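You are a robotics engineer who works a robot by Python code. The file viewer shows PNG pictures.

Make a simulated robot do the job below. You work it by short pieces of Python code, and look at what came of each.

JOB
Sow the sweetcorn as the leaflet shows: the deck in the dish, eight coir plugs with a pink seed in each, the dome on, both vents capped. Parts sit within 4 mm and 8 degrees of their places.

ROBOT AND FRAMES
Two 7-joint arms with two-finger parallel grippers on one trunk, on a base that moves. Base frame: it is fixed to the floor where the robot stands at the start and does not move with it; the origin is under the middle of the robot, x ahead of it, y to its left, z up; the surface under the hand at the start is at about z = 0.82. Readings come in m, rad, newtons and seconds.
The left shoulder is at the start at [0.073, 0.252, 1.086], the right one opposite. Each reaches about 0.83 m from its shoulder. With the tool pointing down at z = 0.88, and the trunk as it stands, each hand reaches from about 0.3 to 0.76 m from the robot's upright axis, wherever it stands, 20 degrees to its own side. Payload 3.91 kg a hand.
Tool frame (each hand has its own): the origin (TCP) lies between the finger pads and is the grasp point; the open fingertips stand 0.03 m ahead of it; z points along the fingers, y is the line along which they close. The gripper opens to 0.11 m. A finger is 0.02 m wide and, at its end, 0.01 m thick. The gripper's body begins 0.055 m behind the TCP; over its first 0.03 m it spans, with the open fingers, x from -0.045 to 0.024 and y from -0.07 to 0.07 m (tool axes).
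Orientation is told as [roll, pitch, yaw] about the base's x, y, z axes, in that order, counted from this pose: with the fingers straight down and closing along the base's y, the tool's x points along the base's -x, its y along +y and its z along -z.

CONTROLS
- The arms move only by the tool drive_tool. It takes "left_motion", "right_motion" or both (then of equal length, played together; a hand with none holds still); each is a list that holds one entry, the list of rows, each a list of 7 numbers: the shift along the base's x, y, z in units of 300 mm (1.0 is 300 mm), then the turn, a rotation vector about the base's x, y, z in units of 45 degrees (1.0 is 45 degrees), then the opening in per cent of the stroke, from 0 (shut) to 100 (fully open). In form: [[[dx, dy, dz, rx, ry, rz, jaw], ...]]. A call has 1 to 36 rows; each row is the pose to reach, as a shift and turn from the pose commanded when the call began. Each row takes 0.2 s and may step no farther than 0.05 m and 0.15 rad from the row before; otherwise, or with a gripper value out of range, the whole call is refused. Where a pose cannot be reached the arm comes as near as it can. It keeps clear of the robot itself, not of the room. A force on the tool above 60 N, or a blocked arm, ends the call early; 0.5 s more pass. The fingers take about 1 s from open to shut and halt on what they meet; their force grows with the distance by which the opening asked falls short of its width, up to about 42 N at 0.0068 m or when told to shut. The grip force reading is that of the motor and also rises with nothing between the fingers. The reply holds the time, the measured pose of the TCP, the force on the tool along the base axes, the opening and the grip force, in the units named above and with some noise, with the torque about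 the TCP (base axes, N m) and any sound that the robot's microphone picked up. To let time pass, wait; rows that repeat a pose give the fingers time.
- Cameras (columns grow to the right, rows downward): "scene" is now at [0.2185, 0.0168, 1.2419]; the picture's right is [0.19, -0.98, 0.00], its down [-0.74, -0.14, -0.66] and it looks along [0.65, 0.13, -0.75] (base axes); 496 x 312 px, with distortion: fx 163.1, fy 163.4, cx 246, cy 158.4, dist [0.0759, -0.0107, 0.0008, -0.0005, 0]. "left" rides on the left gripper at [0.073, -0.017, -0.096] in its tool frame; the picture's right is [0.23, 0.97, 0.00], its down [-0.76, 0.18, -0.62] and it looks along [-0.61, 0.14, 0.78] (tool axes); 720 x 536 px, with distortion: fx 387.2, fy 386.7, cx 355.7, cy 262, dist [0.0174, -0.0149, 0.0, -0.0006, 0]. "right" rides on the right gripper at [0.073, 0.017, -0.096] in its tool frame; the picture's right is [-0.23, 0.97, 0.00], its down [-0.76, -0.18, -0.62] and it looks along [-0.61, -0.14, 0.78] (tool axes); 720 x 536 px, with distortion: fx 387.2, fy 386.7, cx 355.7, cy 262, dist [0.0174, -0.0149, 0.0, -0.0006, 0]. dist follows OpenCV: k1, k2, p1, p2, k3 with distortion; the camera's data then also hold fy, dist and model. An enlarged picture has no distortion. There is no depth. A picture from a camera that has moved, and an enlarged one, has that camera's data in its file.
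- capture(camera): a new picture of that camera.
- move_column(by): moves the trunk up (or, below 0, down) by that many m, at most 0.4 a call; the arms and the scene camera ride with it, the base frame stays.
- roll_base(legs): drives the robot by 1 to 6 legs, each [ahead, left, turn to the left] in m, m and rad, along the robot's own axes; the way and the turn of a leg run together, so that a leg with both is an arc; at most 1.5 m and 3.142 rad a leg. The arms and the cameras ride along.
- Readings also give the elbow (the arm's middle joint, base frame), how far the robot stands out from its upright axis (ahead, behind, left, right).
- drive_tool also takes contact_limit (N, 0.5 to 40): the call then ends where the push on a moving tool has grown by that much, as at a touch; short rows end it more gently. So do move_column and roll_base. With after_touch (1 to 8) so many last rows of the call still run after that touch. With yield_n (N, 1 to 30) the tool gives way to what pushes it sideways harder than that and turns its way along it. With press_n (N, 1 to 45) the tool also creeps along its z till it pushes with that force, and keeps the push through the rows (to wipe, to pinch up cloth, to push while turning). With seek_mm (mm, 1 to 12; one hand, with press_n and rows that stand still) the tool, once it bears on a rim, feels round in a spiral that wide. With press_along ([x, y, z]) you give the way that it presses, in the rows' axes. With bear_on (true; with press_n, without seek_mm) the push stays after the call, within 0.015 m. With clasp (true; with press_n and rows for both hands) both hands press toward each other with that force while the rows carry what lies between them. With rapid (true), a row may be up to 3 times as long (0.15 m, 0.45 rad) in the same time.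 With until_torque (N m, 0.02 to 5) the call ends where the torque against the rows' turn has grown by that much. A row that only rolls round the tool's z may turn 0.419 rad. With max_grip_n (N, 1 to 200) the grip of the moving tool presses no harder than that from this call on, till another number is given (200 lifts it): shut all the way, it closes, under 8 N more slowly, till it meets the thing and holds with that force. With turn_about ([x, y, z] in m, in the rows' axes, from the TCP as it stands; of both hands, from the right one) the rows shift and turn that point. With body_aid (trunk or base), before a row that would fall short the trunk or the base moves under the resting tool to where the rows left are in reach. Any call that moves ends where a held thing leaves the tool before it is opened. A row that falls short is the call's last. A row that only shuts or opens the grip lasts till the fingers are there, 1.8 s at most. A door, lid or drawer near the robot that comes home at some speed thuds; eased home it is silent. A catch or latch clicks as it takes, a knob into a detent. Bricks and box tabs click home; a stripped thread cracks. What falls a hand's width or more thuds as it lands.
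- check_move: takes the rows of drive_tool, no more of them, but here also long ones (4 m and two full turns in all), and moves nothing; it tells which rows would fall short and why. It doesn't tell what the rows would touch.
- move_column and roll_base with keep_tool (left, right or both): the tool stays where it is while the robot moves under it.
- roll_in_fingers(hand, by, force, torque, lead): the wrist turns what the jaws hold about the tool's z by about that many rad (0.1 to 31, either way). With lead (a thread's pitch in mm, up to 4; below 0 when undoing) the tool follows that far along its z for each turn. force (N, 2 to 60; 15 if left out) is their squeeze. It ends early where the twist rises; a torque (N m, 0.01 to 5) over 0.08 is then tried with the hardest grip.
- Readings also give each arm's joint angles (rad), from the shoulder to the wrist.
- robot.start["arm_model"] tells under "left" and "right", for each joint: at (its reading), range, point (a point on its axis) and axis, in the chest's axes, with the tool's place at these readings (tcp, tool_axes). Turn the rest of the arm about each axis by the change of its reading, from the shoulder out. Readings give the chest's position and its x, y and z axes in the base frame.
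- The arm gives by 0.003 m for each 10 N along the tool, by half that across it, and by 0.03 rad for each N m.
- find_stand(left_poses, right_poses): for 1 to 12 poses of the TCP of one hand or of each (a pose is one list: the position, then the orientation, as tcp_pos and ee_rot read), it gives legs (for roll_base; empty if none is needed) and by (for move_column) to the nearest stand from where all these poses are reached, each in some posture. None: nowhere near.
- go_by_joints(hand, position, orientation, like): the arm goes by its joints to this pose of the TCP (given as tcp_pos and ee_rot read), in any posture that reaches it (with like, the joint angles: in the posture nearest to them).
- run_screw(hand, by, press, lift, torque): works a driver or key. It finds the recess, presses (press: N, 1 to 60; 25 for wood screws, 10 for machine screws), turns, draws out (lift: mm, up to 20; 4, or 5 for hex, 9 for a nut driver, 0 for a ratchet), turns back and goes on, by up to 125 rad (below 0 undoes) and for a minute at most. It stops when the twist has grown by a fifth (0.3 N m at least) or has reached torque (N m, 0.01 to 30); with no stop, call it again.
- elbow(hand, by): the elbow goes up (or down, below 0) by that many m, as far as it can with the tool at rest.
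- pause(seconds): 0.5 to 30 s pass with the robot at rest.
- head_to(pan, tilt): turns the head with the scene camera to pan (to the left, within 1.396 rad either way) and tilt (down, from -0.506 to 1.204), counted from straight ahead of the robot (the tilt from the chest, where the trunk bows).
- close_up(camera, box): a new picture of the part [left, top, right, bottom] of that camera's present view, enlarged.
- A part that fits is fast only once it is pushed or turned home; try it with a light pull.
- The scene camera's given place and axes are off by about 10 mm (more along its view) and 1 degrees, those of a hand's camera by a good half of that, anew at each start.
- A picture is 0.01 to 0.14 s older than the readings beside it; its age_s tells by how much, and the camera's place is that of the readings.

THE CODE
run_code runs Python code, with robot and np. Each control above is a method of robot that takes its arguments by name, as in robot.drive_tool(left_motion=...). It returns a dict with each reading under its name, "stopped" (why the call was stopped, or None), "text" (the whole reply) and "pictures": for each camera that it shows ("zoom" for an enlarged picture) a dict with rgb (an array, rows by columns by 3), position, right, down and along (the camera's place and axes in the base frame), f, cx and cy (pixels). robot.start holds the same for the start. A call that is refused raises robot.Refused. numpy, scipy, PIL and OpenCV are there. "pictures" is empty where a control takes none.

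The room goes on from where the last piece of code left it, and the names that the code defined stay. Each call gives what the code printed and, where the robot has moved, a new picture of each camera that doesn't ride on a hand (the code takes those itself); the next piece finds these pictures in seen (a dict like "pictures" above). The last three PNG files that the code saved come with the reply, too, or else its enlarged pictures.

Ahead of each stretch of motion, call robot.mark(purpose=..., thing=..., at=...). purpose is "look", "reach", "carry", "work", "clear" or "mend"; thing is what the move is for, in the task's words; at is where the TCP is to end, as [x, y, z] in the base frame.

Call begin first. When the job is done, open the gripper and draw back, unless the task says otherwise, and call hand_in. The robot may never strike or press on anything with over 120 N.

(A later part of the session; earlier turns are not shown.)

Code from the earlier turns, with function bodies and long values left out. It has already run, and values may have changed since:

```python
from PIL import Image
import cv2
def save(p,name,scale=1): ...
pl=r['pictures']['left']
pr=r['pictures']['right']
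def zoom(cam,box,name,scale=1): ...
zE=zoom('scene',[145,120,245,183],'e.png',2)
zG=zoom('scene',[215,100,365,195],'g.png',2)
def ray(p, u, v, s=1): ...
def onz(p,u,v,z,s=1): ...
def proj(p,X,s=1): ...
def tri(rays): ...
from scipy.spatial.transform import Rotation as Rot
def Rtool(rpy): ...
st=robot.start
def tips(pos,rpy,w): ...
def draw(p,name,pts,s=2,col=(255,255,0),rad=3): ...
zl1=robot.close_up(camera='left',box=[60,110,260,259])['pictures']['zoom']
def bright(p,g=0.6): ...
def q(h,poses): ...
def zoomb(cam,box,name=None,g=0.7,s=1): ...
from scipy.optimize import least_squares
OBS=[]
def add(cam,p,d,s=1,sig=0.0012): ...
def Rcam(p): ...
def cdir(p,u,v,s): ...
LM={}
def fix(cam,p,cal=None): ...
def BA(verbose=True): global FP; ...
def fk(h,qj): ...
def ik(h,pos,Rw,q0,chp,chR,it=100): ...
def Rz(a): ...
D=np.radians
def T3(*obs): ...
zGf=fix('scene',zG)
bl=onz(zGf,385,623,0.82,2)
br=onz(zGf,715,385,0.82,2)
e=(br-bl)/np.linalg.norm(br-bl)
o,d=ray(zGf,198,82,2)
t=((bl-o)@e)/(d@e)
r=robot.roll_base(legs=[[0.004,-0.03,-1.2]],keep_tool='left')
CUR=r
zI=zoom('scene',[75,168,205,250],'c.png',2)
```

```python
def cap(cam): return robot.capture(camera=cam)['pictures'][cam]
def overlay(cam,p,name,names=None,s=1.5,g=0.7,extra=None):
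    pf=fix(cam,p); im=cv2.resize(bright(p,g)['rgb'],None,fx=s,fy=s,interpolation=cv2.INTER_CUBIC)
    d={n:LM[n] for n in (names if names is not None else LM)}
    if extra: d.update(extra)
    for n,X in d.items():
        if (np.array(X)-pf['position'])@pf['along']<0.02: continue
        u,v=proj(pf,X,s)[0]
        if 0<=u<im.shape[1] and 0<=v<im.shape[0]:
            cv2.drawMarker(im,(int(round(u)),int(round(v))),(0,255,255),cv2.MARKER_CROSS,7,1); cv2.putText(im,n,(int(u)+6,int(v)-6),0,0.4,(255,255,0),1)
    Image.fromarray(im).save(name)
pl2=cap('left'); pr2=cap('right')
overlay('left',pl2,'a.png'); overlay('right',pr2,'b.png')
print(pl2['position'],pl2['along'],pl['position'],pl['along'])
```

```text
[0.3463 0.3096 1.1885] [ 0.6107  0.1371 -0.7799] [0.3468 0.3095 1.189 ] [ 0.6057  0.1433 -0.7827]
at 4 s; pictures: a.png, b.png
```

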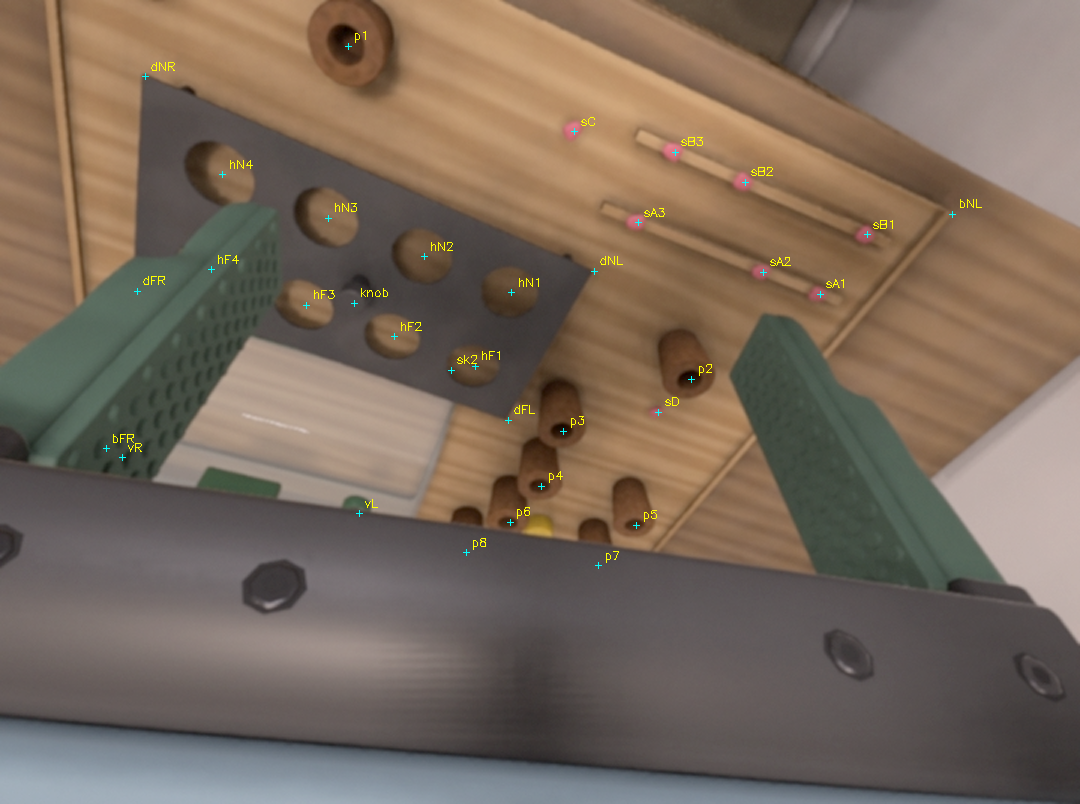

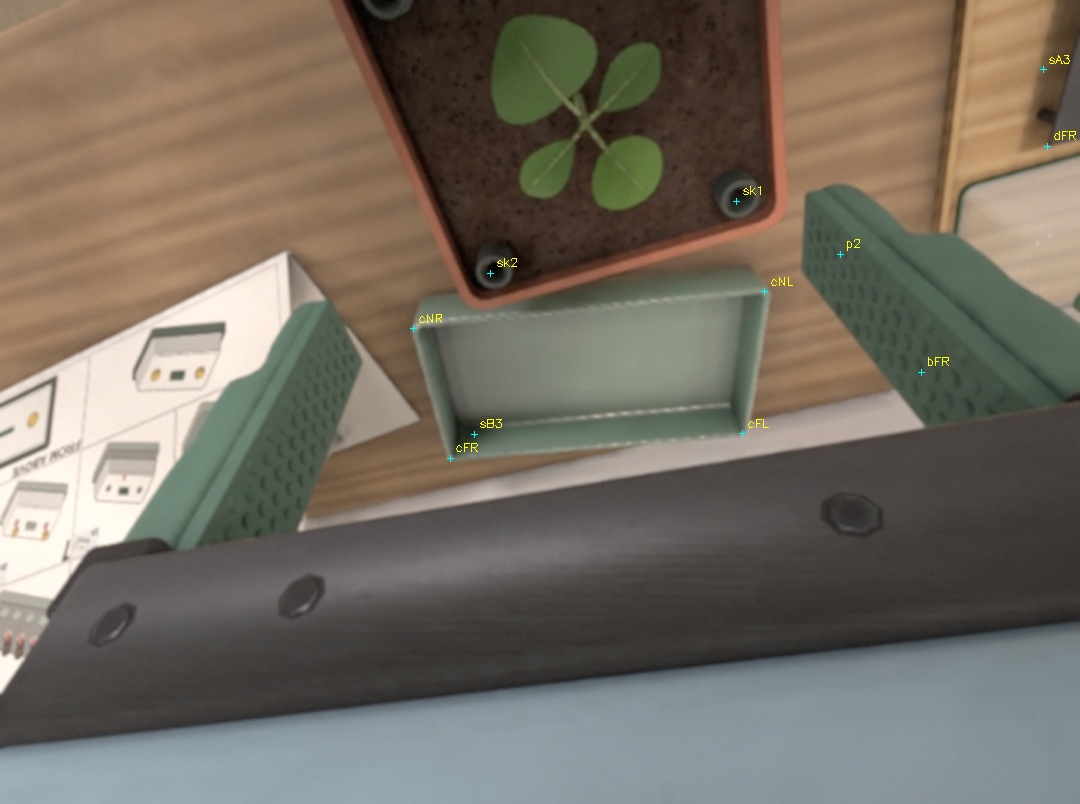

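```python
for i in range(3):
    p=cap('left'); print(p['position'],p['along'],p['right'])
Rd=zoomb('right',[265,130,525,323],'a.png',0.7,1.6)
print(robot.check_move(left_motion=[[[0,0,0,0,0,0,100]]]).keys())
```

```text
[0.3463 0.3096 1.1885] [ 0.6107  0.1371 -0.7799] [-0.2232  0.9748 -0.0033]
[0.3463 0.3096 1.1885] [ 0.6107  0.1371 -0.7799] [-0.2232  0.9748 -0.0033]
[0.3463 0.3096 1.1885] [ 0.6107  0.1371 -0.7799] [-0.2232  0.9748 -0.0033]
dict_keys(['stopped', 'text', 'every row is in reach', 'pictures'])
at 4 s; pictures: scene, a.png
```

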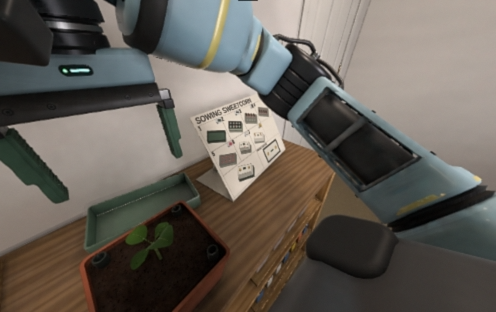

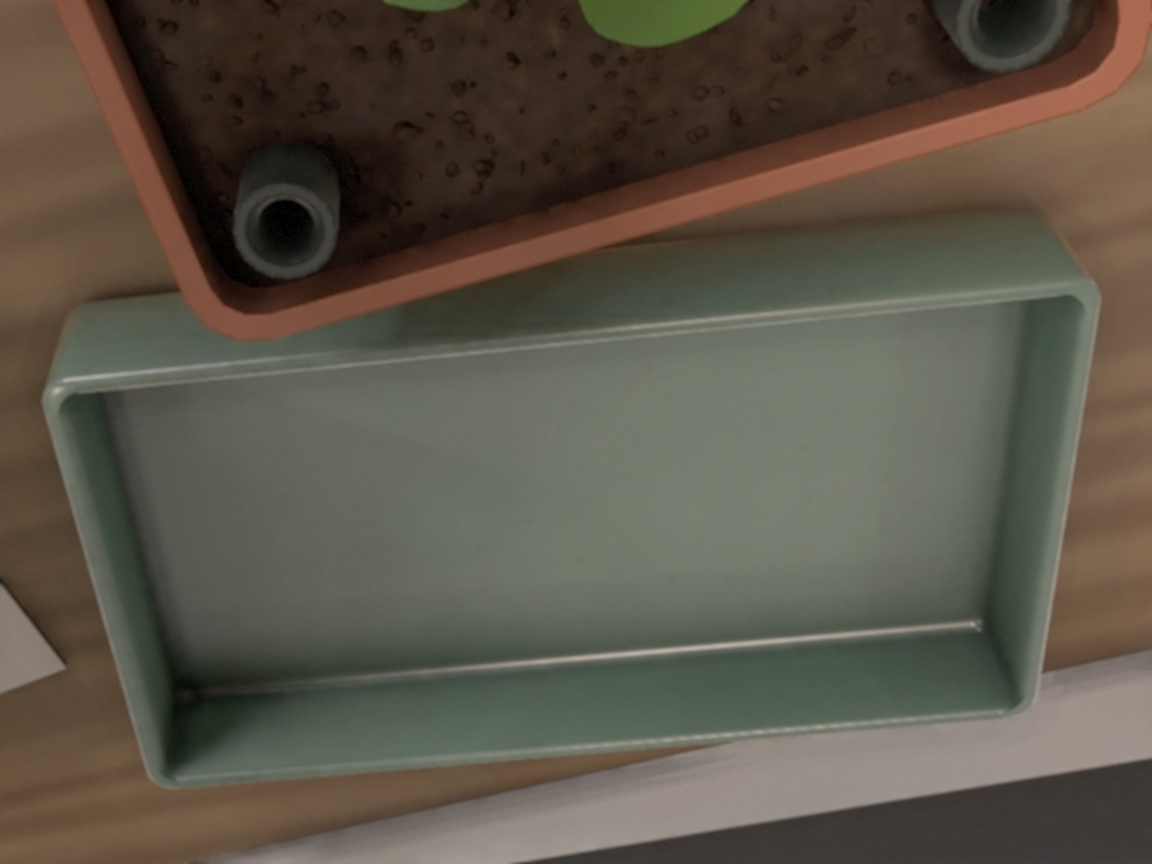

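```python
add('right',Rd,dict(sk2=(284,230),cFL=(1026,705),cNL=(1093,288),cNR=(50,394),cFR=(159,782)),1.6,0.003)
add('scene',zI,dict(sk2=(742,310),cFL=(122,292),cNL=(108,584),cNR=(913,212),cFR=(800,40)),2,0.004)
from scipy.spatial.transform import Slerp
def tool(yaw,pitch=0): return Rtool([0,D(pitch),D(yaw)])
CMD={}
def meas(r=None):
    r=r or CUR; return np.array(r['left_tcp_pos']),Rtool(r['left_ee_rot'])
def sync():
    CMD['p'],CMD['R']=meas()
CMD['w']=0.11; sync()
def W(p=None,R=None,w=None,v=0.22,b=0.04): return dict(p=None if p is None else np.array(p,float),R=R,w=w,v=v,b=b)
def plan(wps,acc=0.55,hold=0):
    P=[CMD['p']];Rs=[CMD['R']];Ws=[CMD['w']];V=[0];B=[0]
    for w in wps:
        P.append(P[-1] if w['p'] is None else w['p']);Rs.append(Rs[-1] if w['R'] is None else w['R']);Ws.append(Ws[-1] if w['w'] is None else w['w']);V.append(w['v']);B.append(w['b'])
    Y=np.array([np.concatenate([p-CMD['p'],Rot.from_matrix(R@CMD['R'].T).as_rotvec(),[w]]) for p,R,w in zip(P,Rs,Ws)])
    ln=lambda d:np.maximum(np.maximum(np.linalg.norm(d[...,:3],axis=-1),0.34*np.linalg.norm(d[...,3:6],axis=-1)),1e-7)
    L=ln(np.diff(Y,axis=0)); n=len(L); S=[Y[0]];VV=[V[1]]; cur=Y[0]
    for i in range(n):
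        b=0 if i==n-1 else min(B[i+1],L[i]*(0.95 if i==0 else 0.5),L[i+1]*(0.95 if i+1==n-1 else 0.5))
        a=Y[i+1]+(Y[i]-Y[i+1])*b/L[i]
        for t in np.linspace(0,1,60)[1:]: S.append(cur+(a-cur)*t);VV.append(V[i+1])
        cur=a
        if b>0:
            c=Y[i+1]+(Y[i+2]-Y[i+1])*b/L[i+1]
            for t in np.linspace(0,1,30)[1:]: S.append((1-t)**2*a+2*t*(1-t)*Y[i+1]+t*t*c);VV.append(min(max(V[i+1],V[i+2]),max(0.08,np.sqrt(acc*b*1.5))))
            cur=c
    S=np.array(S);ds=ln(np.diff(S,axis=0));v=np.array(VV,float);v[0]=0;v[-1]=0
    for i in range(1,len(v)): v[i]=min(v[i],np.sqrt(v[i-1]**2+2*acc*ds[i-1]))
    for i in range(len(v)-2,-1,-1): v[i]=min(v[i],np.sqrt(v[i+1]**2+2*acc*ds[i]))
    t=np.concatenate([[0],np.cumsum(2*ds/np.maximum(v[1:]+v[:-1],1e-6))]); N=max(1,int(np.ceil(t[-1]/0.2)))
    ts=np.linspace(0,t[-1],N+1)[1:]; Z=np.stack([np.interp(ts,t,S[:,k]) for k in range(7)],1)
    Z=np.vstack([Z]+[Z[-1]]*hold)
    return [list(map(float,np.concatenate([z[:3]/0.3,z[3:6]/(np.pi/4),[np.clip(z[6]/0.11*100,0,100)]]))) for z in Z],(P[-1],Rs[-1],Ws[-1])
def brief(r):
    print('t',r['clock'],'tcp',r['left_tcp_pos'],'rpy',np.degrees(r['left_ee_rot']).round(1),'F',r['left_ft_force'],'M',r['left_moment'],'w',r['left_width'],'g',r['left_grip_force'],'\n  q',r['left_joint angles'],'elbow',r['left_elbow'],'chest',r['chest position'],'stopped',r['stopped'])
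    for l in r['text'].split('\n'):
        if not l.startswith(('clock','left_','right_','trunk travel','robot x','stands out','chest','head pan')): print('  !',l)
def rows_do(rows,end,**kw):
    global CUR
    r=robot.drive_tool(left_motion=[rows],**kw); CUR=r
    CMD['p'],CMD['R'],CMD['w']=end
    if r['stopped'] or np.linalg.norm(meas()[0]-CMD['p'])>0.006: print('  (resync; off',meas()[0]-CMD['p'],')'); sync()
    brief(r); return r
def chk(wps):
    rows,end=plan(wps); r=robot.check_move(left_motion=[rows]); return len(rows),r['text']
def go(wps,hold=0,acc=0.55,**kw):
    rows,end=plan(wps,acc=acc,hold=hold)
    c=robot.check_move(left_motion=[rows])
    if not c.get('every row is in reach'): raise RuntimeError(c['text'])
    return rows_do(rows,end,**kw)
SD=BA()
for n in ['knob','cFL','cNL','cNR','cFR','p1']: print(n,LM[n],SD[n])
print('knob dia',62/2/zE['f']*0.5, np.linalg.norm(onz(fix('left',zl1),586,330,0.879)-onz(fix('left',zl1),662,330,0.879)))
robot.mark(purpose='reach',thing='deck',at=[0.546,0.247,0.888])
r=go([W([0.543,0.248,0.965],tool(-12),0.05)])
```

```text
scene [ 0.0007  0.0115 -0.0052  0.002  -0.0018 -0.0006] sd [0.0014 0.0017 0.0016 0.0029 0.0023 0.0015]
left [ 0.0034  0.0001  0.0077 -0.004  -0.0026  0.0015] sd [0.0007 0.0008 0.0019 0.0038 0.0041 0.002 ]
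right [-0.0078  0.0084  0.0037  0.0024 -0.      0.0065] sd [0.0006 0.0008 0.0018 0.003  0.0028 0.002 ]
fp [-0.0005  0.0006 -0.    ] finger res [0.435  0.4961 0.2814 0.3974 0.4975 0.2576 0.4705 0.7183] rms mm 0.5595406744681297
worst [('scene', 'cFR', np.float64(1.9)), ('scene', 'cFR', np.float64(1.9)), ('scene', 'cFL', np.float64(1.6)), ('right', 'cNL', np.float64(1.5)), ('right', 'cFL', np.float64(1.3)), ('right', 'sk2', np.float64(1.2))]
knob [0.5451 0.2473 0.8811] [0.0018 0.0009 0.0029]
cFL [ 0.7343 -0.1285  0.8653] [0.0039 0.0015 0.0036]
cNL [ 0.601  -0.0794  0.8653] [0.0027 0.0011 0.0036]
cNR [ 0.5118 -0.329   0.8653] [0.0023 0.0024 0.0036]
cFR [ 0.6446 -0.3769  0.8652] [0.0036 0.0029 0.0036]
p1 [0.4134 0.2384 0.8708] [0.0012 0.0008 0.0028]
knob dia 0.019109850819874246 0.018720832616824487
Traceback (most recent call last):
  File "code21", line 57, in <module>
    r=go([W([0.543,0.248,0.965],tool(-12),0.05)])
  File "code21", line 51, in go
    if not c.get('every row is in reach'): raise RuntimeError(c['text'])
                                           ^^^^^^^^^^^^^^^^^^^^^^^^^^^^^
RuntimeError: every row is in reach
at 4 s; pictures: scene
```

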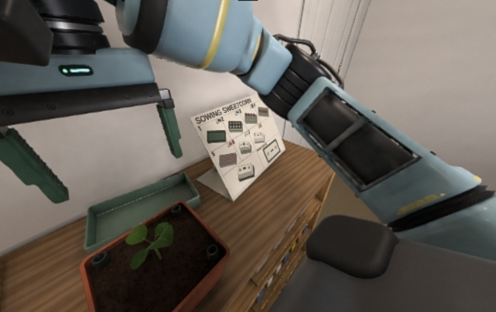

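```python
def go(wps,hold=0,acc=0.55,**kw):
    rows,end=plan(wps,acc=acc,hold=hold)
    c=robot.check_move(left_motion=[rows])
    if not c['text'].startswith('every row is in reach'): raise RuntimeError(c['text'])
    return rows_do(rows,end,**kw)
robot.mark(purpose='reach',thing='deck',at=[0.546,0.247,0.888])
r=go([W([0.543,0.248,0.965],tool(-12),0.05)])
pl3=cap('left'); overlay('left',pl3,'a.png')
```

```text
t 6.2 tcp [0.5431, 0.248, 0.9637] rpy [  0.1  -0.1 -11.7] F [-0.7, -0.5, -1.2] M [0.01, -0.02, 0.02] w 0.0502 g 0.1 
  q [-0.129, 2.155, 0.602, 1.901, 1.957, -1.297, 0.649] elbow [0.3242, 0.4536, 1.2268] chest [0.0536, -0.0185, 1.0959] stopped None
  ! left joints allow a turn about the tool's z of: [3.665, -2.618]
at 6 s; pictures: scene, a.png
```

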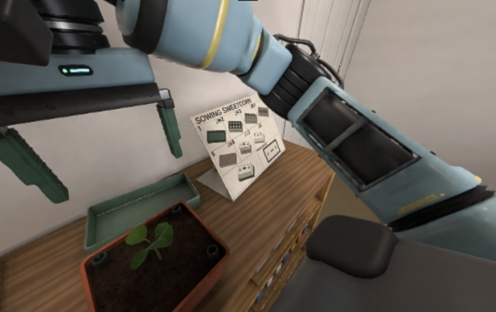

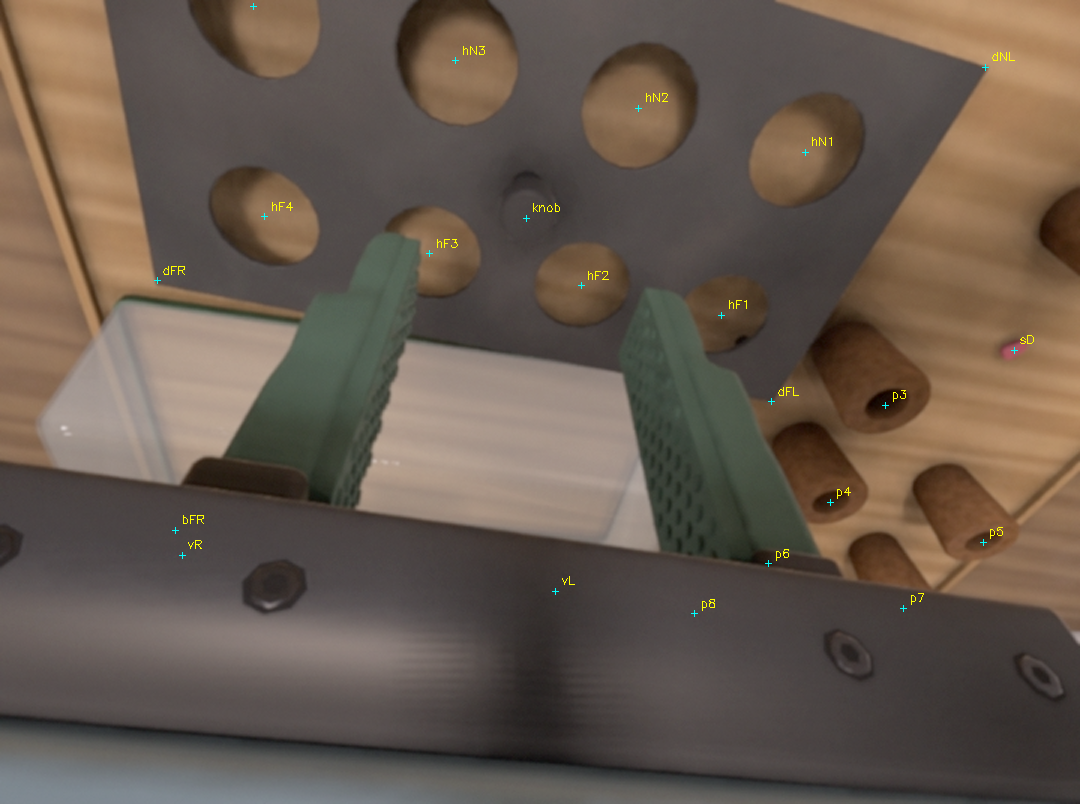

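```python
from scipy.ndimage import map_coordinates, gaussian_filter1d, gaussian_filter
def look(cam,X,half,base=None):
    base=base or cap(cam); pf=fix(cam,base); u,v=proj(pf,X)[0]
    d=(np.array(X)-pf['position'])@pf['along']; H,Wd=base['rgb'].shape[:2]
    hh=max(half/d*base['f'],H/12+1); hh=min(hh,H/2-1); hw=hh*Wd/H
    u=np.clip(u,hw,Wd-hw); v=np.clip(v,hh,H-hh)
    return robot.close_up(camera=cam,box=[int(u-hw),int(v-hh),int(u+hw),int(v+hh)])['pictures']['zoom']
def samp(cam,p,X):
    uv=proj(fix(cam,p),X.reshape(-1,3)); im=np.asarray(p['rgb'],float)
    return np.stack([map_coordinates(im[...,k],[uv[:,1],uv[:,0]],order=1,cval=np.nan) for k in range(3)],-1).reshape(X.shape[:-1]+(3,))
def rect(cam,p,c,half,n=400,yaw=0,g=0.6):
    a=np.linspace(half,-half,n); A,B=np.meshgrid(a,a,indexing='ij')
    X=np.array(c)+np.stack([A,B,0*A],-1)@Rz(D(yaw)).T
    return (255*(np.nan_to_num(samp(cam,p,X))/255)**g).astype('uint8')
def circ(cam,p,c,r0,band=0.004,feat=lambda I:I.mean(-1),sign=0,arc=None,fixr=False,it=3):
    c=np.array(c,float); r=r0; th=np.linspace(0,2*np.pi,90,endpoint=False) if arc is None else np.linspace(D(arc[0]),D(arc[1]),90)
    for k in range(it):
        rr=r+np.linspace(-band,band,81); U=np.stack([np.cos(th),np.sin(th),0*th],1)
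        I=feat(samp(cam,p,c+U[:,None]*rr[None,:,None])); ok=~np.isnan(I).any(1)
        G=gaussian_filter1d(np.nan_to_num(I),0.00025/(rr[1]-rr[0]),axis=1,order=1); G=np.abs(G) if sign==0 else G*sign
        j=G.argmax(1); ok&=(j>1)&(j<79); E=(c+U*rr[j][:,None])[ok,:2]
        f=lambda x:np.linalg.norm(E-x[:2],axis=1)-(r0 if fixr else x[2])
        s=least_squares(f,[c[0],c[1],r],loss='cauchy',f_scale=0.0003,x_scale=0.001); c[:2]=s.x[:2]; r=r0 if fixr else s.x[2]; band=max(band*0.6,0.0012)
    return c,r,float((np.abs(f(s.x))<0.0004).sum()/90)
def addX(cam,p,name,X,sig=0.001):
    u,v=proj(fix(cam,p),X)[0]; OBS.append((cam,p,name,u,v,1,sig))
RB=lambda I:I[...,0]-I[...,2]
for n in ['hN1','hN2','hN3','hF1','hF2','hF4']:
    z=look('left',LM[n],0.03,pl3); c,rad,ql=circ('left',z,LM[n],0.019,feat=RB,sign=-1)
    print(n,c-LM[n],rad,ql)
    if ql>0.6: addX('left',z,n,c)
for n in ['p3','p4','p5']:
    z=look('left',LM[n],0.03,pl3); c,rad,ql=circ('left',z,LM[n],0.008,band=0.003,sign=1); print(n,c-LM[n],rad,ql)
    if ql>0.6: addX('left',z,n,c)
zk=look('left',LM['knob'],0.025,pl3); zc1=look('left',LM['dNL'],0.02,pl3); zc2=look('left',LM['dFR'],0.02,pl3)
def grid(ims,name,cols=3):
    h,w=ims[0].shape[:2]; ims=list(ims)+[np.zeros_like(ims[0])]*(-len(ims)%cols)
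    Image.fromarray(np.vstack([np.hstack(ims[i:i+cols]) for i in range(0,len(ims),cols)])).save(name)
def cross(im):
    im=np.ascontiguousarray(im); n=im.shape[0]; cv2.drawMarker(im,(n//2,n//2),(0,255,255),cv2.MARKER_CROSS,15,1); return im
grid([cross(rect('left',zk,LM['knob'],0.02,yaw=-12)),cross(rect('left',zc1,LM['dNL'],0.02,yaw=-12)),cross(rect('left',zc2,LM['dFR'],0.02,yaw=-12))],'a.png')
```

```text
hN1 [0.0004 0.0002 0.    ] 0.017635057876337953 0.9777777777777777
hN2 [0.0004 0.0003 0.    ] 0.01787517320398131 0.9888888888888889
hN3 [0.     0.0006 0.    ] 0.018008029676821316 0.7222222222222222
hF1 [-0.      0.0007  0.    ] 0.017292142578344834 0.7777777777777778
hF2 [0.0002 0.0005 0.    ] 0.01767920129736544 0.9666666666666667
hF4 [0.0005 0.0005 0.    ] 0.017694364841878824 0.9111111111111111
p3 [-0.0001  0.0006  0.    ] 0.008685100180929302 1.0
p4 [0.0003 0.0005 0.    ] 0.008683086555610203 1.0
p5 [0.0001 0.0003 0.    ] 0.008648949682237828 1.0
at 6 s; pictures: a.png
```

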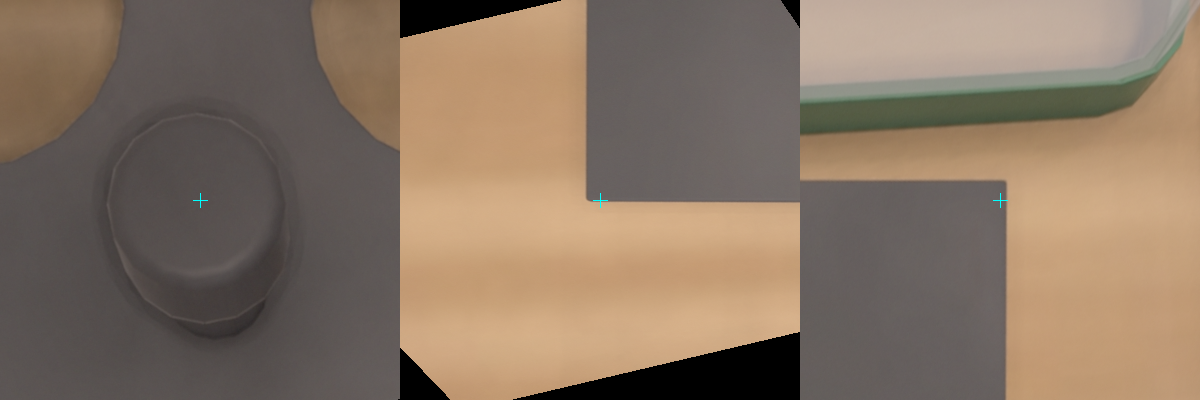

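```python
def unrect(c,half,u,v,n=400,yaw=0):
    a=half-v*2*half/(n-1); b=half-u*2*half/(n-1); return np.array(c)+Rz(D(yaw))@np.array([a,b,0])
addX('left',zc1,'dNL',unrect(LM['dNL'],0.02,187,201,yaw=-12)); addX('left',zc2,'dFR',unrect(LM['dFR'],0.02,206,181,yaw=-12)); addX('left',zk,'knob',unrect(LM['knob'],0.02,196,194,yaw=-12),0.002)
SD=BA(); print(LM['knob'],LM['hN1'],SD['hN1'])
# remaining turn: to heading -1.2, base about (-0.01,-0.025)
def leg_to(x,y,h):
    bx,by,bh=CUR['robot x, y, heading']; dh=h-bh
    v=Rz(-(bh+dh/2))@np.array([x-bx,y-by,0])/np.sinc(dh/2/np.pi); return [float(v[0]),float(v[1]),float(dh)]
lg=leg_to(-0.008,-0.025,-1.2); print(lg)
robot.mark(purpose='reach',thing='deck',at=[0.546,0.247,0.888])
r=robot.roll_base(legs=[lg],keep_tool='left'); CUR=r; brief(r); print(r['robot x, y, heading'],r['stands out'])
if 'cut short' not in r['text']:
    robot.mark(purpose='look',thing='dish and board',at=r['left_tcp_pos'])
    CUR=robot.head_to(pan=1.35,tilt=0.65)
sync()
```

```text
scene [ 0.0003  0.0109 -0.006   0.0023 -0.0018 -0.001 ] sd [0.0012 0.0015 0.0014 0.0025 0.0021 0.0013]
left [ 0.0031 -0.0001  0.0072 -0.0059 -0.0009  0.0017] sd [0.0003 0.0007 0.0018 0.0015 0.0016 0.0016]
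right [-0.0081  0.0084  0.0029  0.0013  0.0015  0.0071] sd [0.0005 0.0007 0.0016 0.0021 0.002  0.0017]
fp [-0.0004  0.0008 -0.    ] finger res [0.4241 0.4257 0.3227 0.3167 0.4263 0.2095 0.5432 0.6031] rms mm 0.5513935566640459
worst [('scene', 'cFR', np.float64(2.0)), ('scene', 'cFR', np.float64(1.9)), ('scene', 'cFL', np.float64(1.5)), ('right', 'cNL', np.float64(1.5)), ('right', 'cFL', np.float64(1.3)), ('scene', 'cNR', np.float64(1.1))]
[0.5452 0.2477 0.8819] [0.5311 0.3388 0.8571] [0.0011 0.0006 0.0021]
[0.004960557598924527, -0.024332385844841854, -0.973]
t 8.6 tcp [0.5436, 0.2482, 0.9643] rpy [  0.   -0.4 -11.7] F [0.2, -0.3, 0.0] M [-0.01, 0.0, -0.03] w 0.0502 g 0.0 
  q [0.302, 1.555, 0.459, 2.066, 1.662, -1.77, 0.735] elbow [0.3431, 0.4763, 1.0918] chest [0.0495, -0.0345, 1.0975] stopped None
  ! cut short: leg 1
[-0.0044, -0.0098, -0.442] [0.477, 0.306, 0.65, 0.409]
at 9 s; pictures: scene
```

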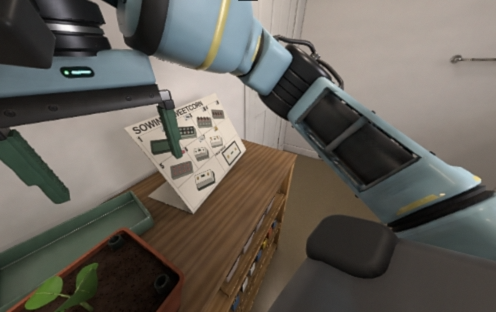

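```python
pl4=cap('left')
for n in ['hN1','hN2','hN3','hF1','hF2','hF4']:
    z=look('left',LM[n],0.03,pl4); c,rad,ql=circ('left',z,LM[n],0.018,feat=RB,sign=-1); print(n,c-LM[n],rad,ql)
kc=np.mean([LM['h%s%d'%(a,i)] for a in 'NF' for i in (1,2,3,4)],0); print(kc,LM['knob'])
robot.mark(purpose='reach',thing='deck',at=[kc[0],kc[1],0.892])
r=go([W([kc[0],kc[1],0.93],tool(-12),0.04),W([kc[0],kc[1],0.8925],v=0.08)])
pl5=cap('left'); overlay('left',pl5,'a.png',['knob','hN1','hN2','hN3','hN4','hF1','hF2','hF3','hF4'])
```

```text
hN1 [0.0002 0.0015 0.    ] 0.017509818513002245 0.9888888888888889
hN2 [0.0002 0.0019 0.    ] 0.017735743959624854 1.0
hN3 [0.0001 0.0024 0.    ] 0.01784784763558803 0.7666666666666667
hF1 [-0.0002  0.0017  0.    ] 0.017221553912105936 0.7777777777777778
hF2 [-0.0002  0.002   0.    ] 0.0175600117767161 0.9888888888888889
hF4 [-0.0001  0.0027  0.    ] 0.01755747546130495 0.9111111111111111
[0.5441 0.2475 0.8571] [0.5452 0.2477 0.8819]
t 10.0 tcp [0.5423, 0.2502, 0.8928] rpy [  0.1  -0.1 -12.4] F [0.0, -0.1, 0.3] M [0.0, -0.02, -0.01] w 0.0404 g 0.0 
  q [0.222, 1.492, 0.347, 2.084, 1.52, -1.635, 0.714] elbow [0.3339, 0.4758, 1.0621] chest [0.0496, -0.0342, 1.0975] stopped None
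  ! left joints allow a turn about the tool's z of: [3.665, -2.269]
at 10 s; pictures: scene, a.png
```

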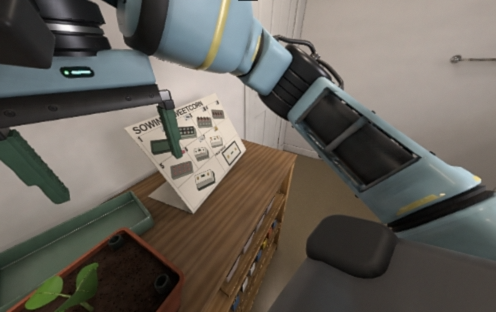

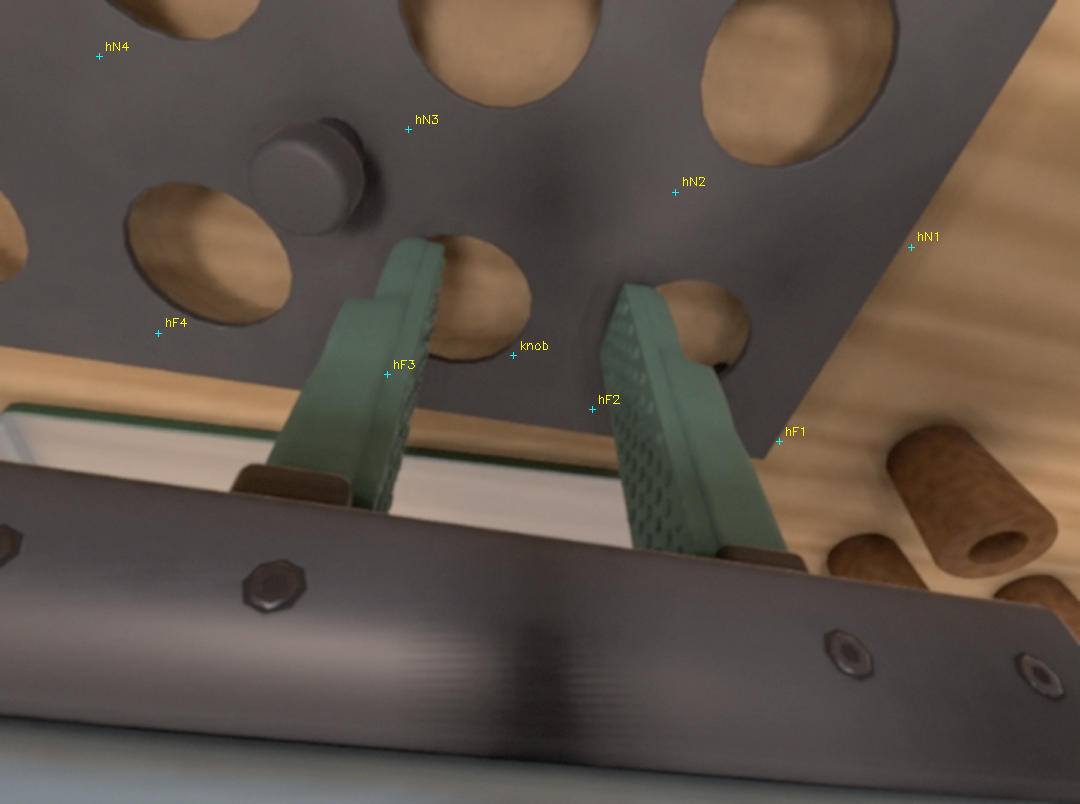

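```python
print({k:v for k,v in pl5.items() if k!='rgb'})
pl6=cap('left'); overlay('left',pl6,'a.png'); overlay('left',pl4,'b.png')
print({k:v for k,v in pl6.items() if k!='rgb'}); print(CUR['text'])
```

```text
{'position': array([0.4694, 0.248 , 0.9885]), 'right': array([-0.0148,  0.9999, -0.0006]), 'down': array([0.7804, 0.0119, 0.6251]), 'along': array([ 0.625 ,  0.0088, -0.7805]), 'f': 387.2, 'cx': 355.7, 'cy': 262.0, 'fy': 386.7, 'dist': array([ 0.0174, -0.0149,  0.    , -0.0006,  0.    ]), 'model': 'radial', 'age_s': 0.03}
{'position': array([0.4694, 0.248 , 0.9885]), 'right': array([-0.0148,  0.9999, -0.0006]), 'down': array([0.7804, 0.0119, 0.6251]), 'along': array([ 0.625 ,  0.0088, -0.7805]), 'f': 387.2, 'cx': 355.7, 'cy': 262.0, 'fy': 386.7, 'dist': array([ 0.0174, -0.0149,  0.    , -0.0006,  0.    ]), 'model': 'radial', 'age_s': 0.03}
clock: 10.0
left_tcp_pos: [0.5423, 0.2502, 0.8928]
left_ee_rot: [0.001, -0.002, -0.216]
left_ft_force: [0.0, -0.1, 0.3]
left_moment: [0.0, -0.02, -0.01]
left_width: 0.0404
left_grip_force: 0.0
left_joint angles: [0.222, 1.492, 0.347, 2.084, 1.52, -1.635, 0.714]
left_elbow: [0.3339, 0.4758, 1.0621]
right_tcp_pos: [0.3559, -0.2551, 1.1503]
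right_ee_rot: [0.001, 0.0, -0.444]
right_ft_force: [-1.0, 0.3, 0.4]
right_moment: [-0.02, 0.0, 0.01]
right_width: 0.11
right_grip_force: 0.0
right_joint angles: [2.424, 0.344, -1.18, 1.681, -1.182, 2.007, -1.655]
right_elbow: [0.1926, -0.4763, 1.1982]
left joints allow a turn about the tool's z of: [3.665, -2.269]
trunk travel left (down, up): [-0.351, 0.163]
robot x, y, heading: [-0.0044, -0.0098, -0.442]
stands out: [0.477, 0.306, 0.653, 0.409]
chest position: [0.0496, -0.0342, 1.0975]
chest axes: [[0.7772, -0.3686, -0.51], [0.4285, 0.9035, 0.0], [0.4608, -0.2185, 0.8602]]
head pan, tilt: [-0.75, 0.602]
at 10 s; pictures: a.png, b.png
```

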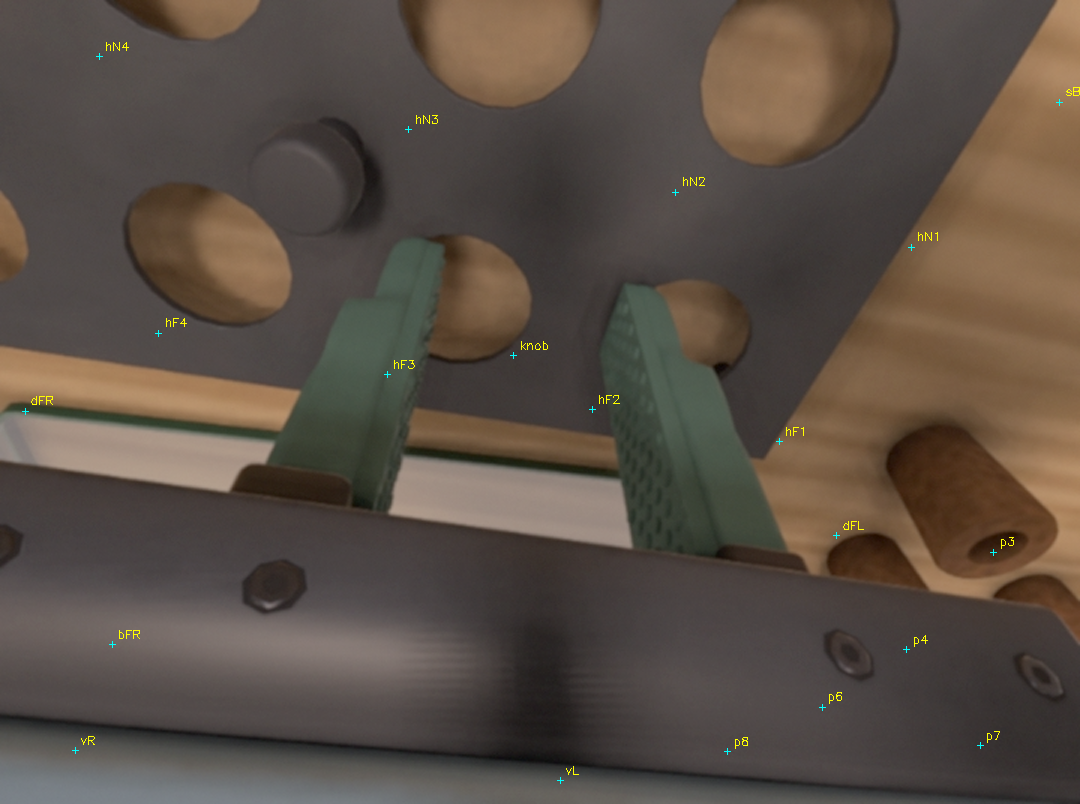

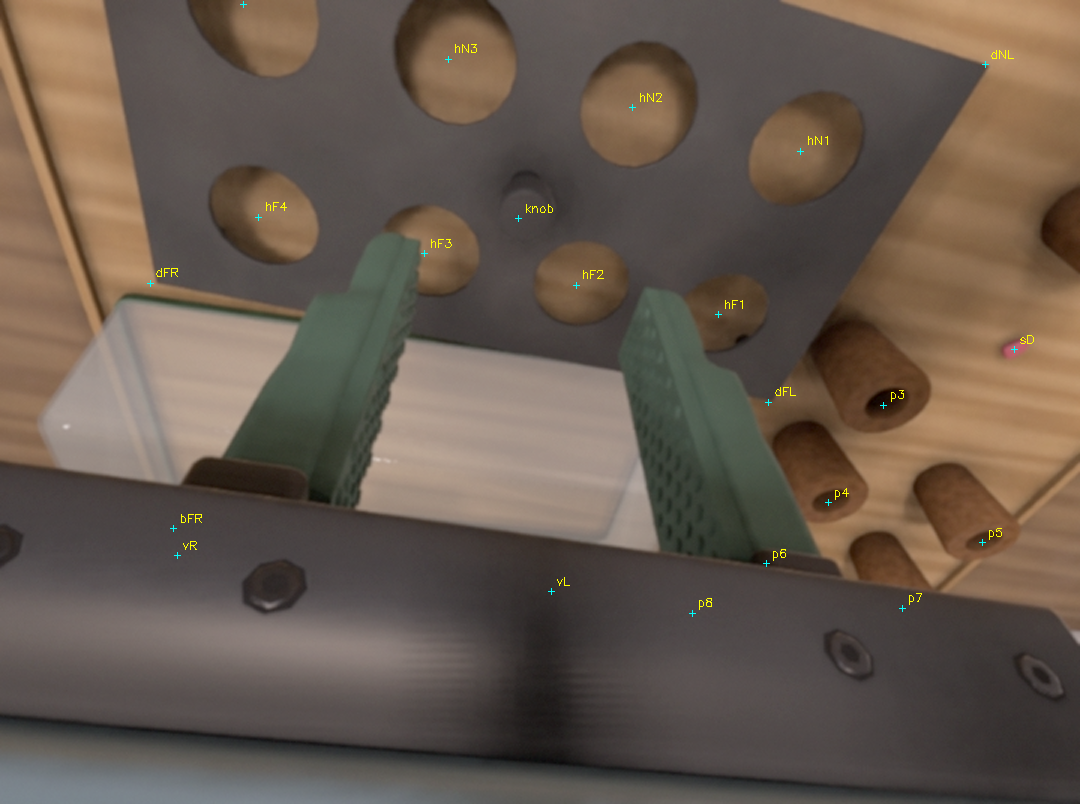

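```python
pf=fix('left',pl6); zd=0.8565
guess={'hN2':(500,15),'hN1':(797,65),'hF3':(208,253),'hF2':(460,298),'hF1':(695,325)}
new={}
for n,(u,v) in guess.items():
    c0=onz(pf,u,v,zd,1.5); z=look('left',c0,0.03,pl6); c,rad,ql=circ('left',z,c0,0.018,band=0.007,feat=RB,sign=-1,it=4); print(n,c,c-LM[n],rad,ql); new[n]=c
print('knob',onz(pf,298,185,0.8815,1.5))
def rigid2(A,B):
    A=np.array(A)[:,:2];B=np.array(B)[:,:2];a=A.mean(0);b=B.mean(0);H=(A-a).T@(B-b);th=np.arctan2(H[0,1]-H[1,0],H[0,0]+H[1,1]);R=Rz(th)[:2,:2]
    return th,b-R@a,np.linalg.norm((A-a)@R.T+b-B,axis=1)
HOLE={'h%s%d'%(a,i):np.array([sx*0.032,(2.5-i)*0.058,0]) for a,sx in (('N',-1),('F',1)) for i in (1,2,3,4)}
th,t,e=rigid2([HOLE[n] for n in HOLE],[LM[n] for n in HOLE]); print('before',np.degrees(th),t,e)
th,t,e=rigid2([HOLE[n] for n in new],[new[n] for n in new]); print('now',np.degrees(th),t,e)
```

```text
hN2 [0.4846 0.2454 0.8565] [-0.0344 -0.0371 -0.0006] 0.017956765545057464 0.5
hN1 [0.4956 0.3016 0.8565] [-0.0354 -0.0372 -0.0006] 0.017579351666030973 0.7111111111111111
hF3 [0.5364 0.1766 0.8565] [-0.0332 -0.036  -0.0005] 0.017566708988455637 0.8888888888888888
hF2 [0.5472 0.2338 0.8565] [-0.0341 -0.0352 -0.0007] 0.017404474035973425 0.7333333333333333
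hF1 [0.557  0.2911 0.8565] [-0.0362 -0.0346 -0.0006] 0.01645434232182582 0.5444444444444444
knob [0.5099 0.2108 0.8815]
before -12.040443960997907 [0.5441 0.2475] [0.0005 0.0001 0.0004 0.0003 0.0005 0.0003 0.0002 0.0004]
now -10.45729410176964 [0.5105 0.2109] [0.0003 0.0011 0.0003 0.0002 0.0008]
at 10 s; pictures: 120_zoom.png, 121_zoom.png, 122_zoom.png
```

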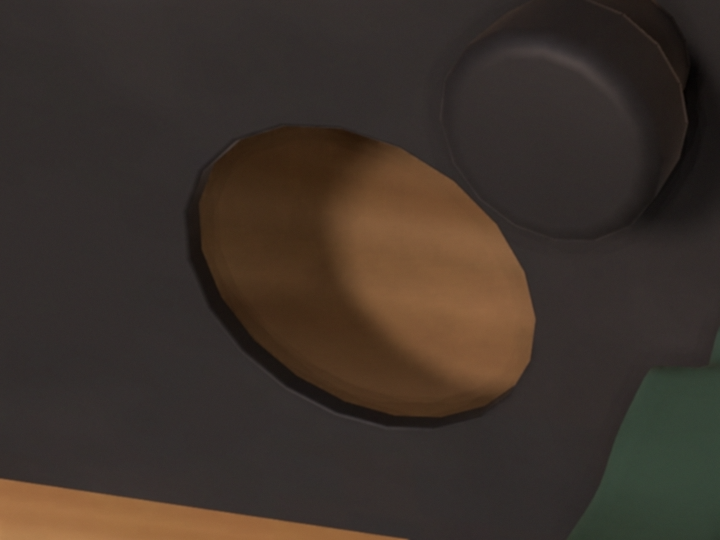

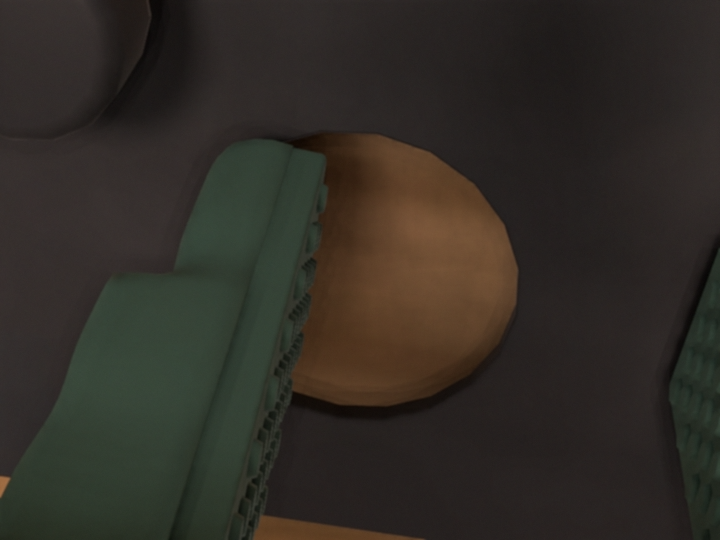

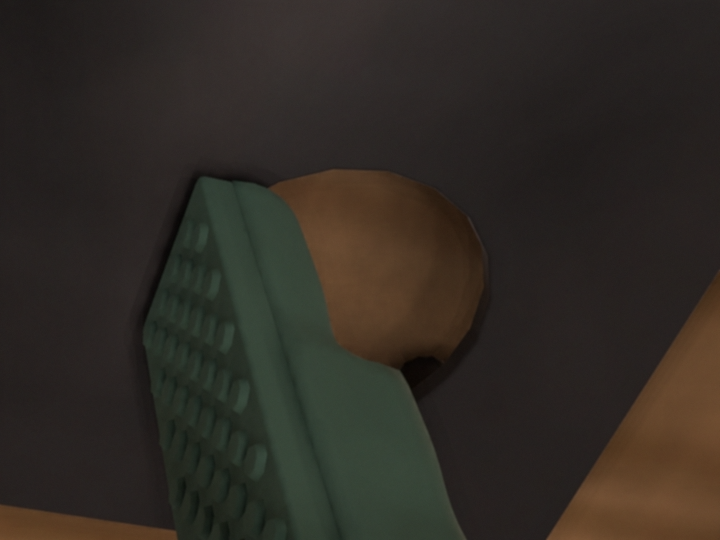

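```python
def syncp(): CMD['p']=meas()[0]
MS=[]
def logm(p,r=None):
    pos,R=meas(r); MS.append((R.T@(np.array(p['position'])-pos),R.T@Rcam(p)))
logm(pl,st); logm(pl6); print(MS)
syncp(); k=np.array([0.5102,0.2109]); p0=CMD['p']
robot.mark(purpose='mend',thing='deck',at=[k[0],k[1],0.892])
r=go([W([p0[0],p0[1],0.935],b=0.02),W([k[0],k[1],0.935],tool(-10.5),b=0.02),W([k[0],k[1],0.892],v=0.1)])
pl7=cap('left'); logm(pl7); overlay('left',pl7,'a.png',['p3'],extra={'knob':[k[0],k[1],0.8815]})
```

```text
[(array([ 0.0713, -0.0185, -0.0964]), array([[ 0.2266, -0.7625, -0.606 ],
       [ 0.974 ,  0.1752,  0.1437],
       [-0.0033, -0.6228,  0.7824]])), (array([ 0.0705, -0.0177, -0.0959]), array([[ 0.2288, -0.761 , -0.6071],
       [ 0.9735,  0.1795,  0.1418],
       [ 0.0011, -0.6234,  0.7819]]))]
t 11.6 tcp [0.5126, 0.2084, 0.8917] rpy [  0.    0.  -10.8] F [-0.1, -0.8, -0.4] M [-0.01, -0.02, 0.01] w 0.0404 g 0.1 
  q [0.187, 1.621, 0.304, 2.22, 1.581, -1.506, 0.922] elbow [0.3456, 0.471, 1.1028] chest [0.0496, -0.0343, 1.0975] stopped None
  ! left joints allow a turn about the tool's z of: [3.84, -2.094]
at 12 s; pictures: scene, a.png
```

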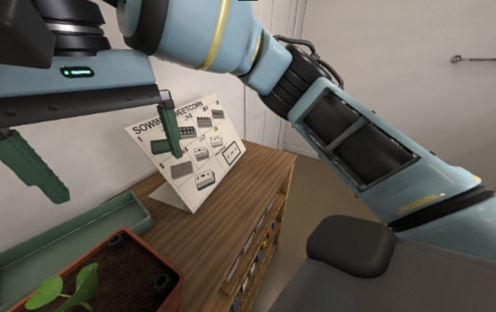

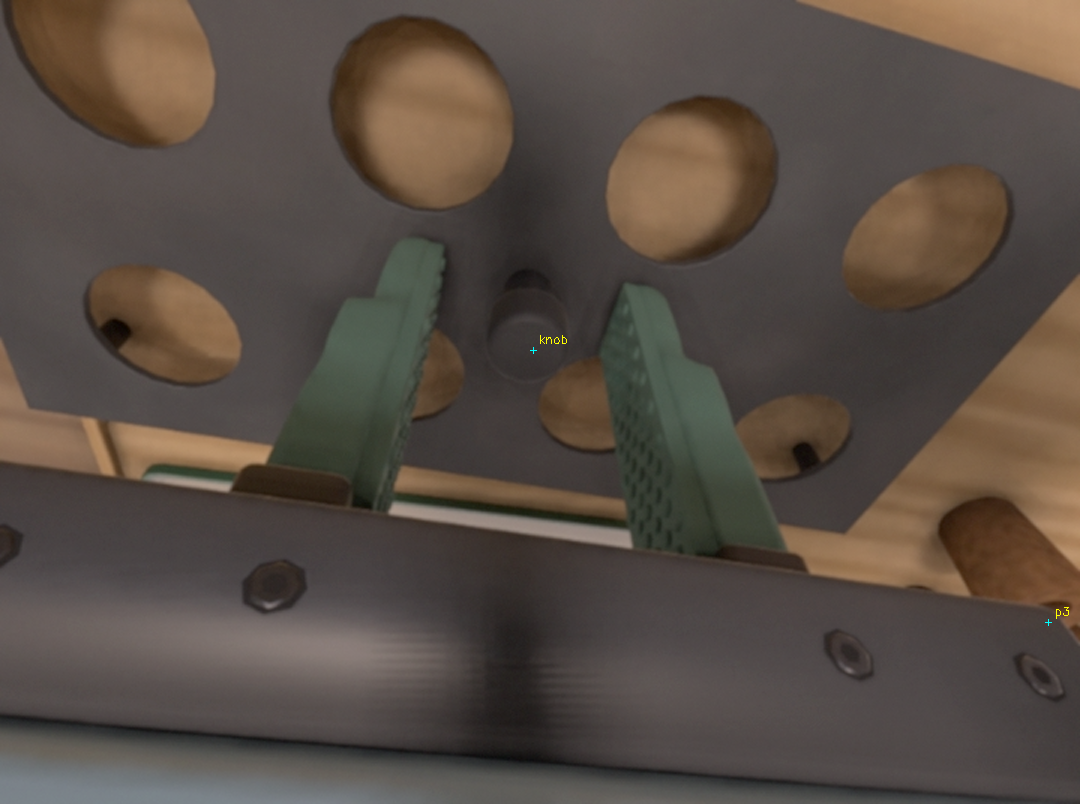

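```python
logm(pl2,dict(left_tcp_pos=[0.4172,0.3273,1.0933],left_ee_rot=[-0.002,-0.002,-0.004]))
r3=dict(left_tcp_pos=[0.5431,0.248,0.9637],left_ee_rot=np.radians([0.1,-0.1,-11.7])); logm(pl3,r3)
r4=dict(left_tcp_pos=[0.5436,0.2482,0.9643],left_ee_rot=np.radians([0,-0.4,-11.7])); logm(pl4,r4)
Rm=Rot.from_matrix([m[1] for m in MS]).mean(); tm=np.mean([m[0] for m in MS],0)
for t_,R_ in MS: print(t_-tm,(Rm.inv()*Rot.from_matrix(R_)).as_rotvec())
print(tm,Rm.as_matrix())
for rr in (st,CUR):
    chR=np.array(rr['chest axes']).T; p,R,_,_=fk('left',rr['left_joint angles'])
    print('fk-read',np.array(rr['chest position'])+chR@p-rr['left_tcp_pos'],Rot.from_matrix(chR@R@meas(rr)[1].T).as_rotvec())
zk=look('left',[k[0],k[1],0.8815],0.035,pl7)
pos,R=meas()
grid([cross(rect('left',zk,[pos[0],pos[1],0.8815],0.025,600,yaw=-10.8))],'a.png',1)
```

```text
[-0.0002 -0.0009 -0.0003] [0.001  0.002  0.0019]
[-0.001  -0.0001  0.0002] [ 0.0002 -0.0001 -0.0026]
[0.0018 0.0003 0.0006] [ 0.0019 -0.0003 -0.0012]
[-0.0009 -0.0006  0.0007] [-0.0016 -0.001  -0.0011]
[-0.0005 -0.0009 -0.0013] [-0.0003  0.0014  0.0011]
[0.0007 0.0022 0.0002] [-0.0011 -0.002   0.0019]
[ 0.0715 -0.0176 -0.096 ] [[ 0.2268 -0.7615 -0.6072]
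 [ 0.9739  0.177   0.1419]
 [-0.0006 -0.6235  0.7818]]
fk-read [-0.0007  0.0001  0.0005] [ 0.0022  0.0012 -0.0005]
fk-read [-0.0011  0.0012  0.0006] [-0.0005 -0.0008  0.0021]
at 12 s; pictures: a.png
```

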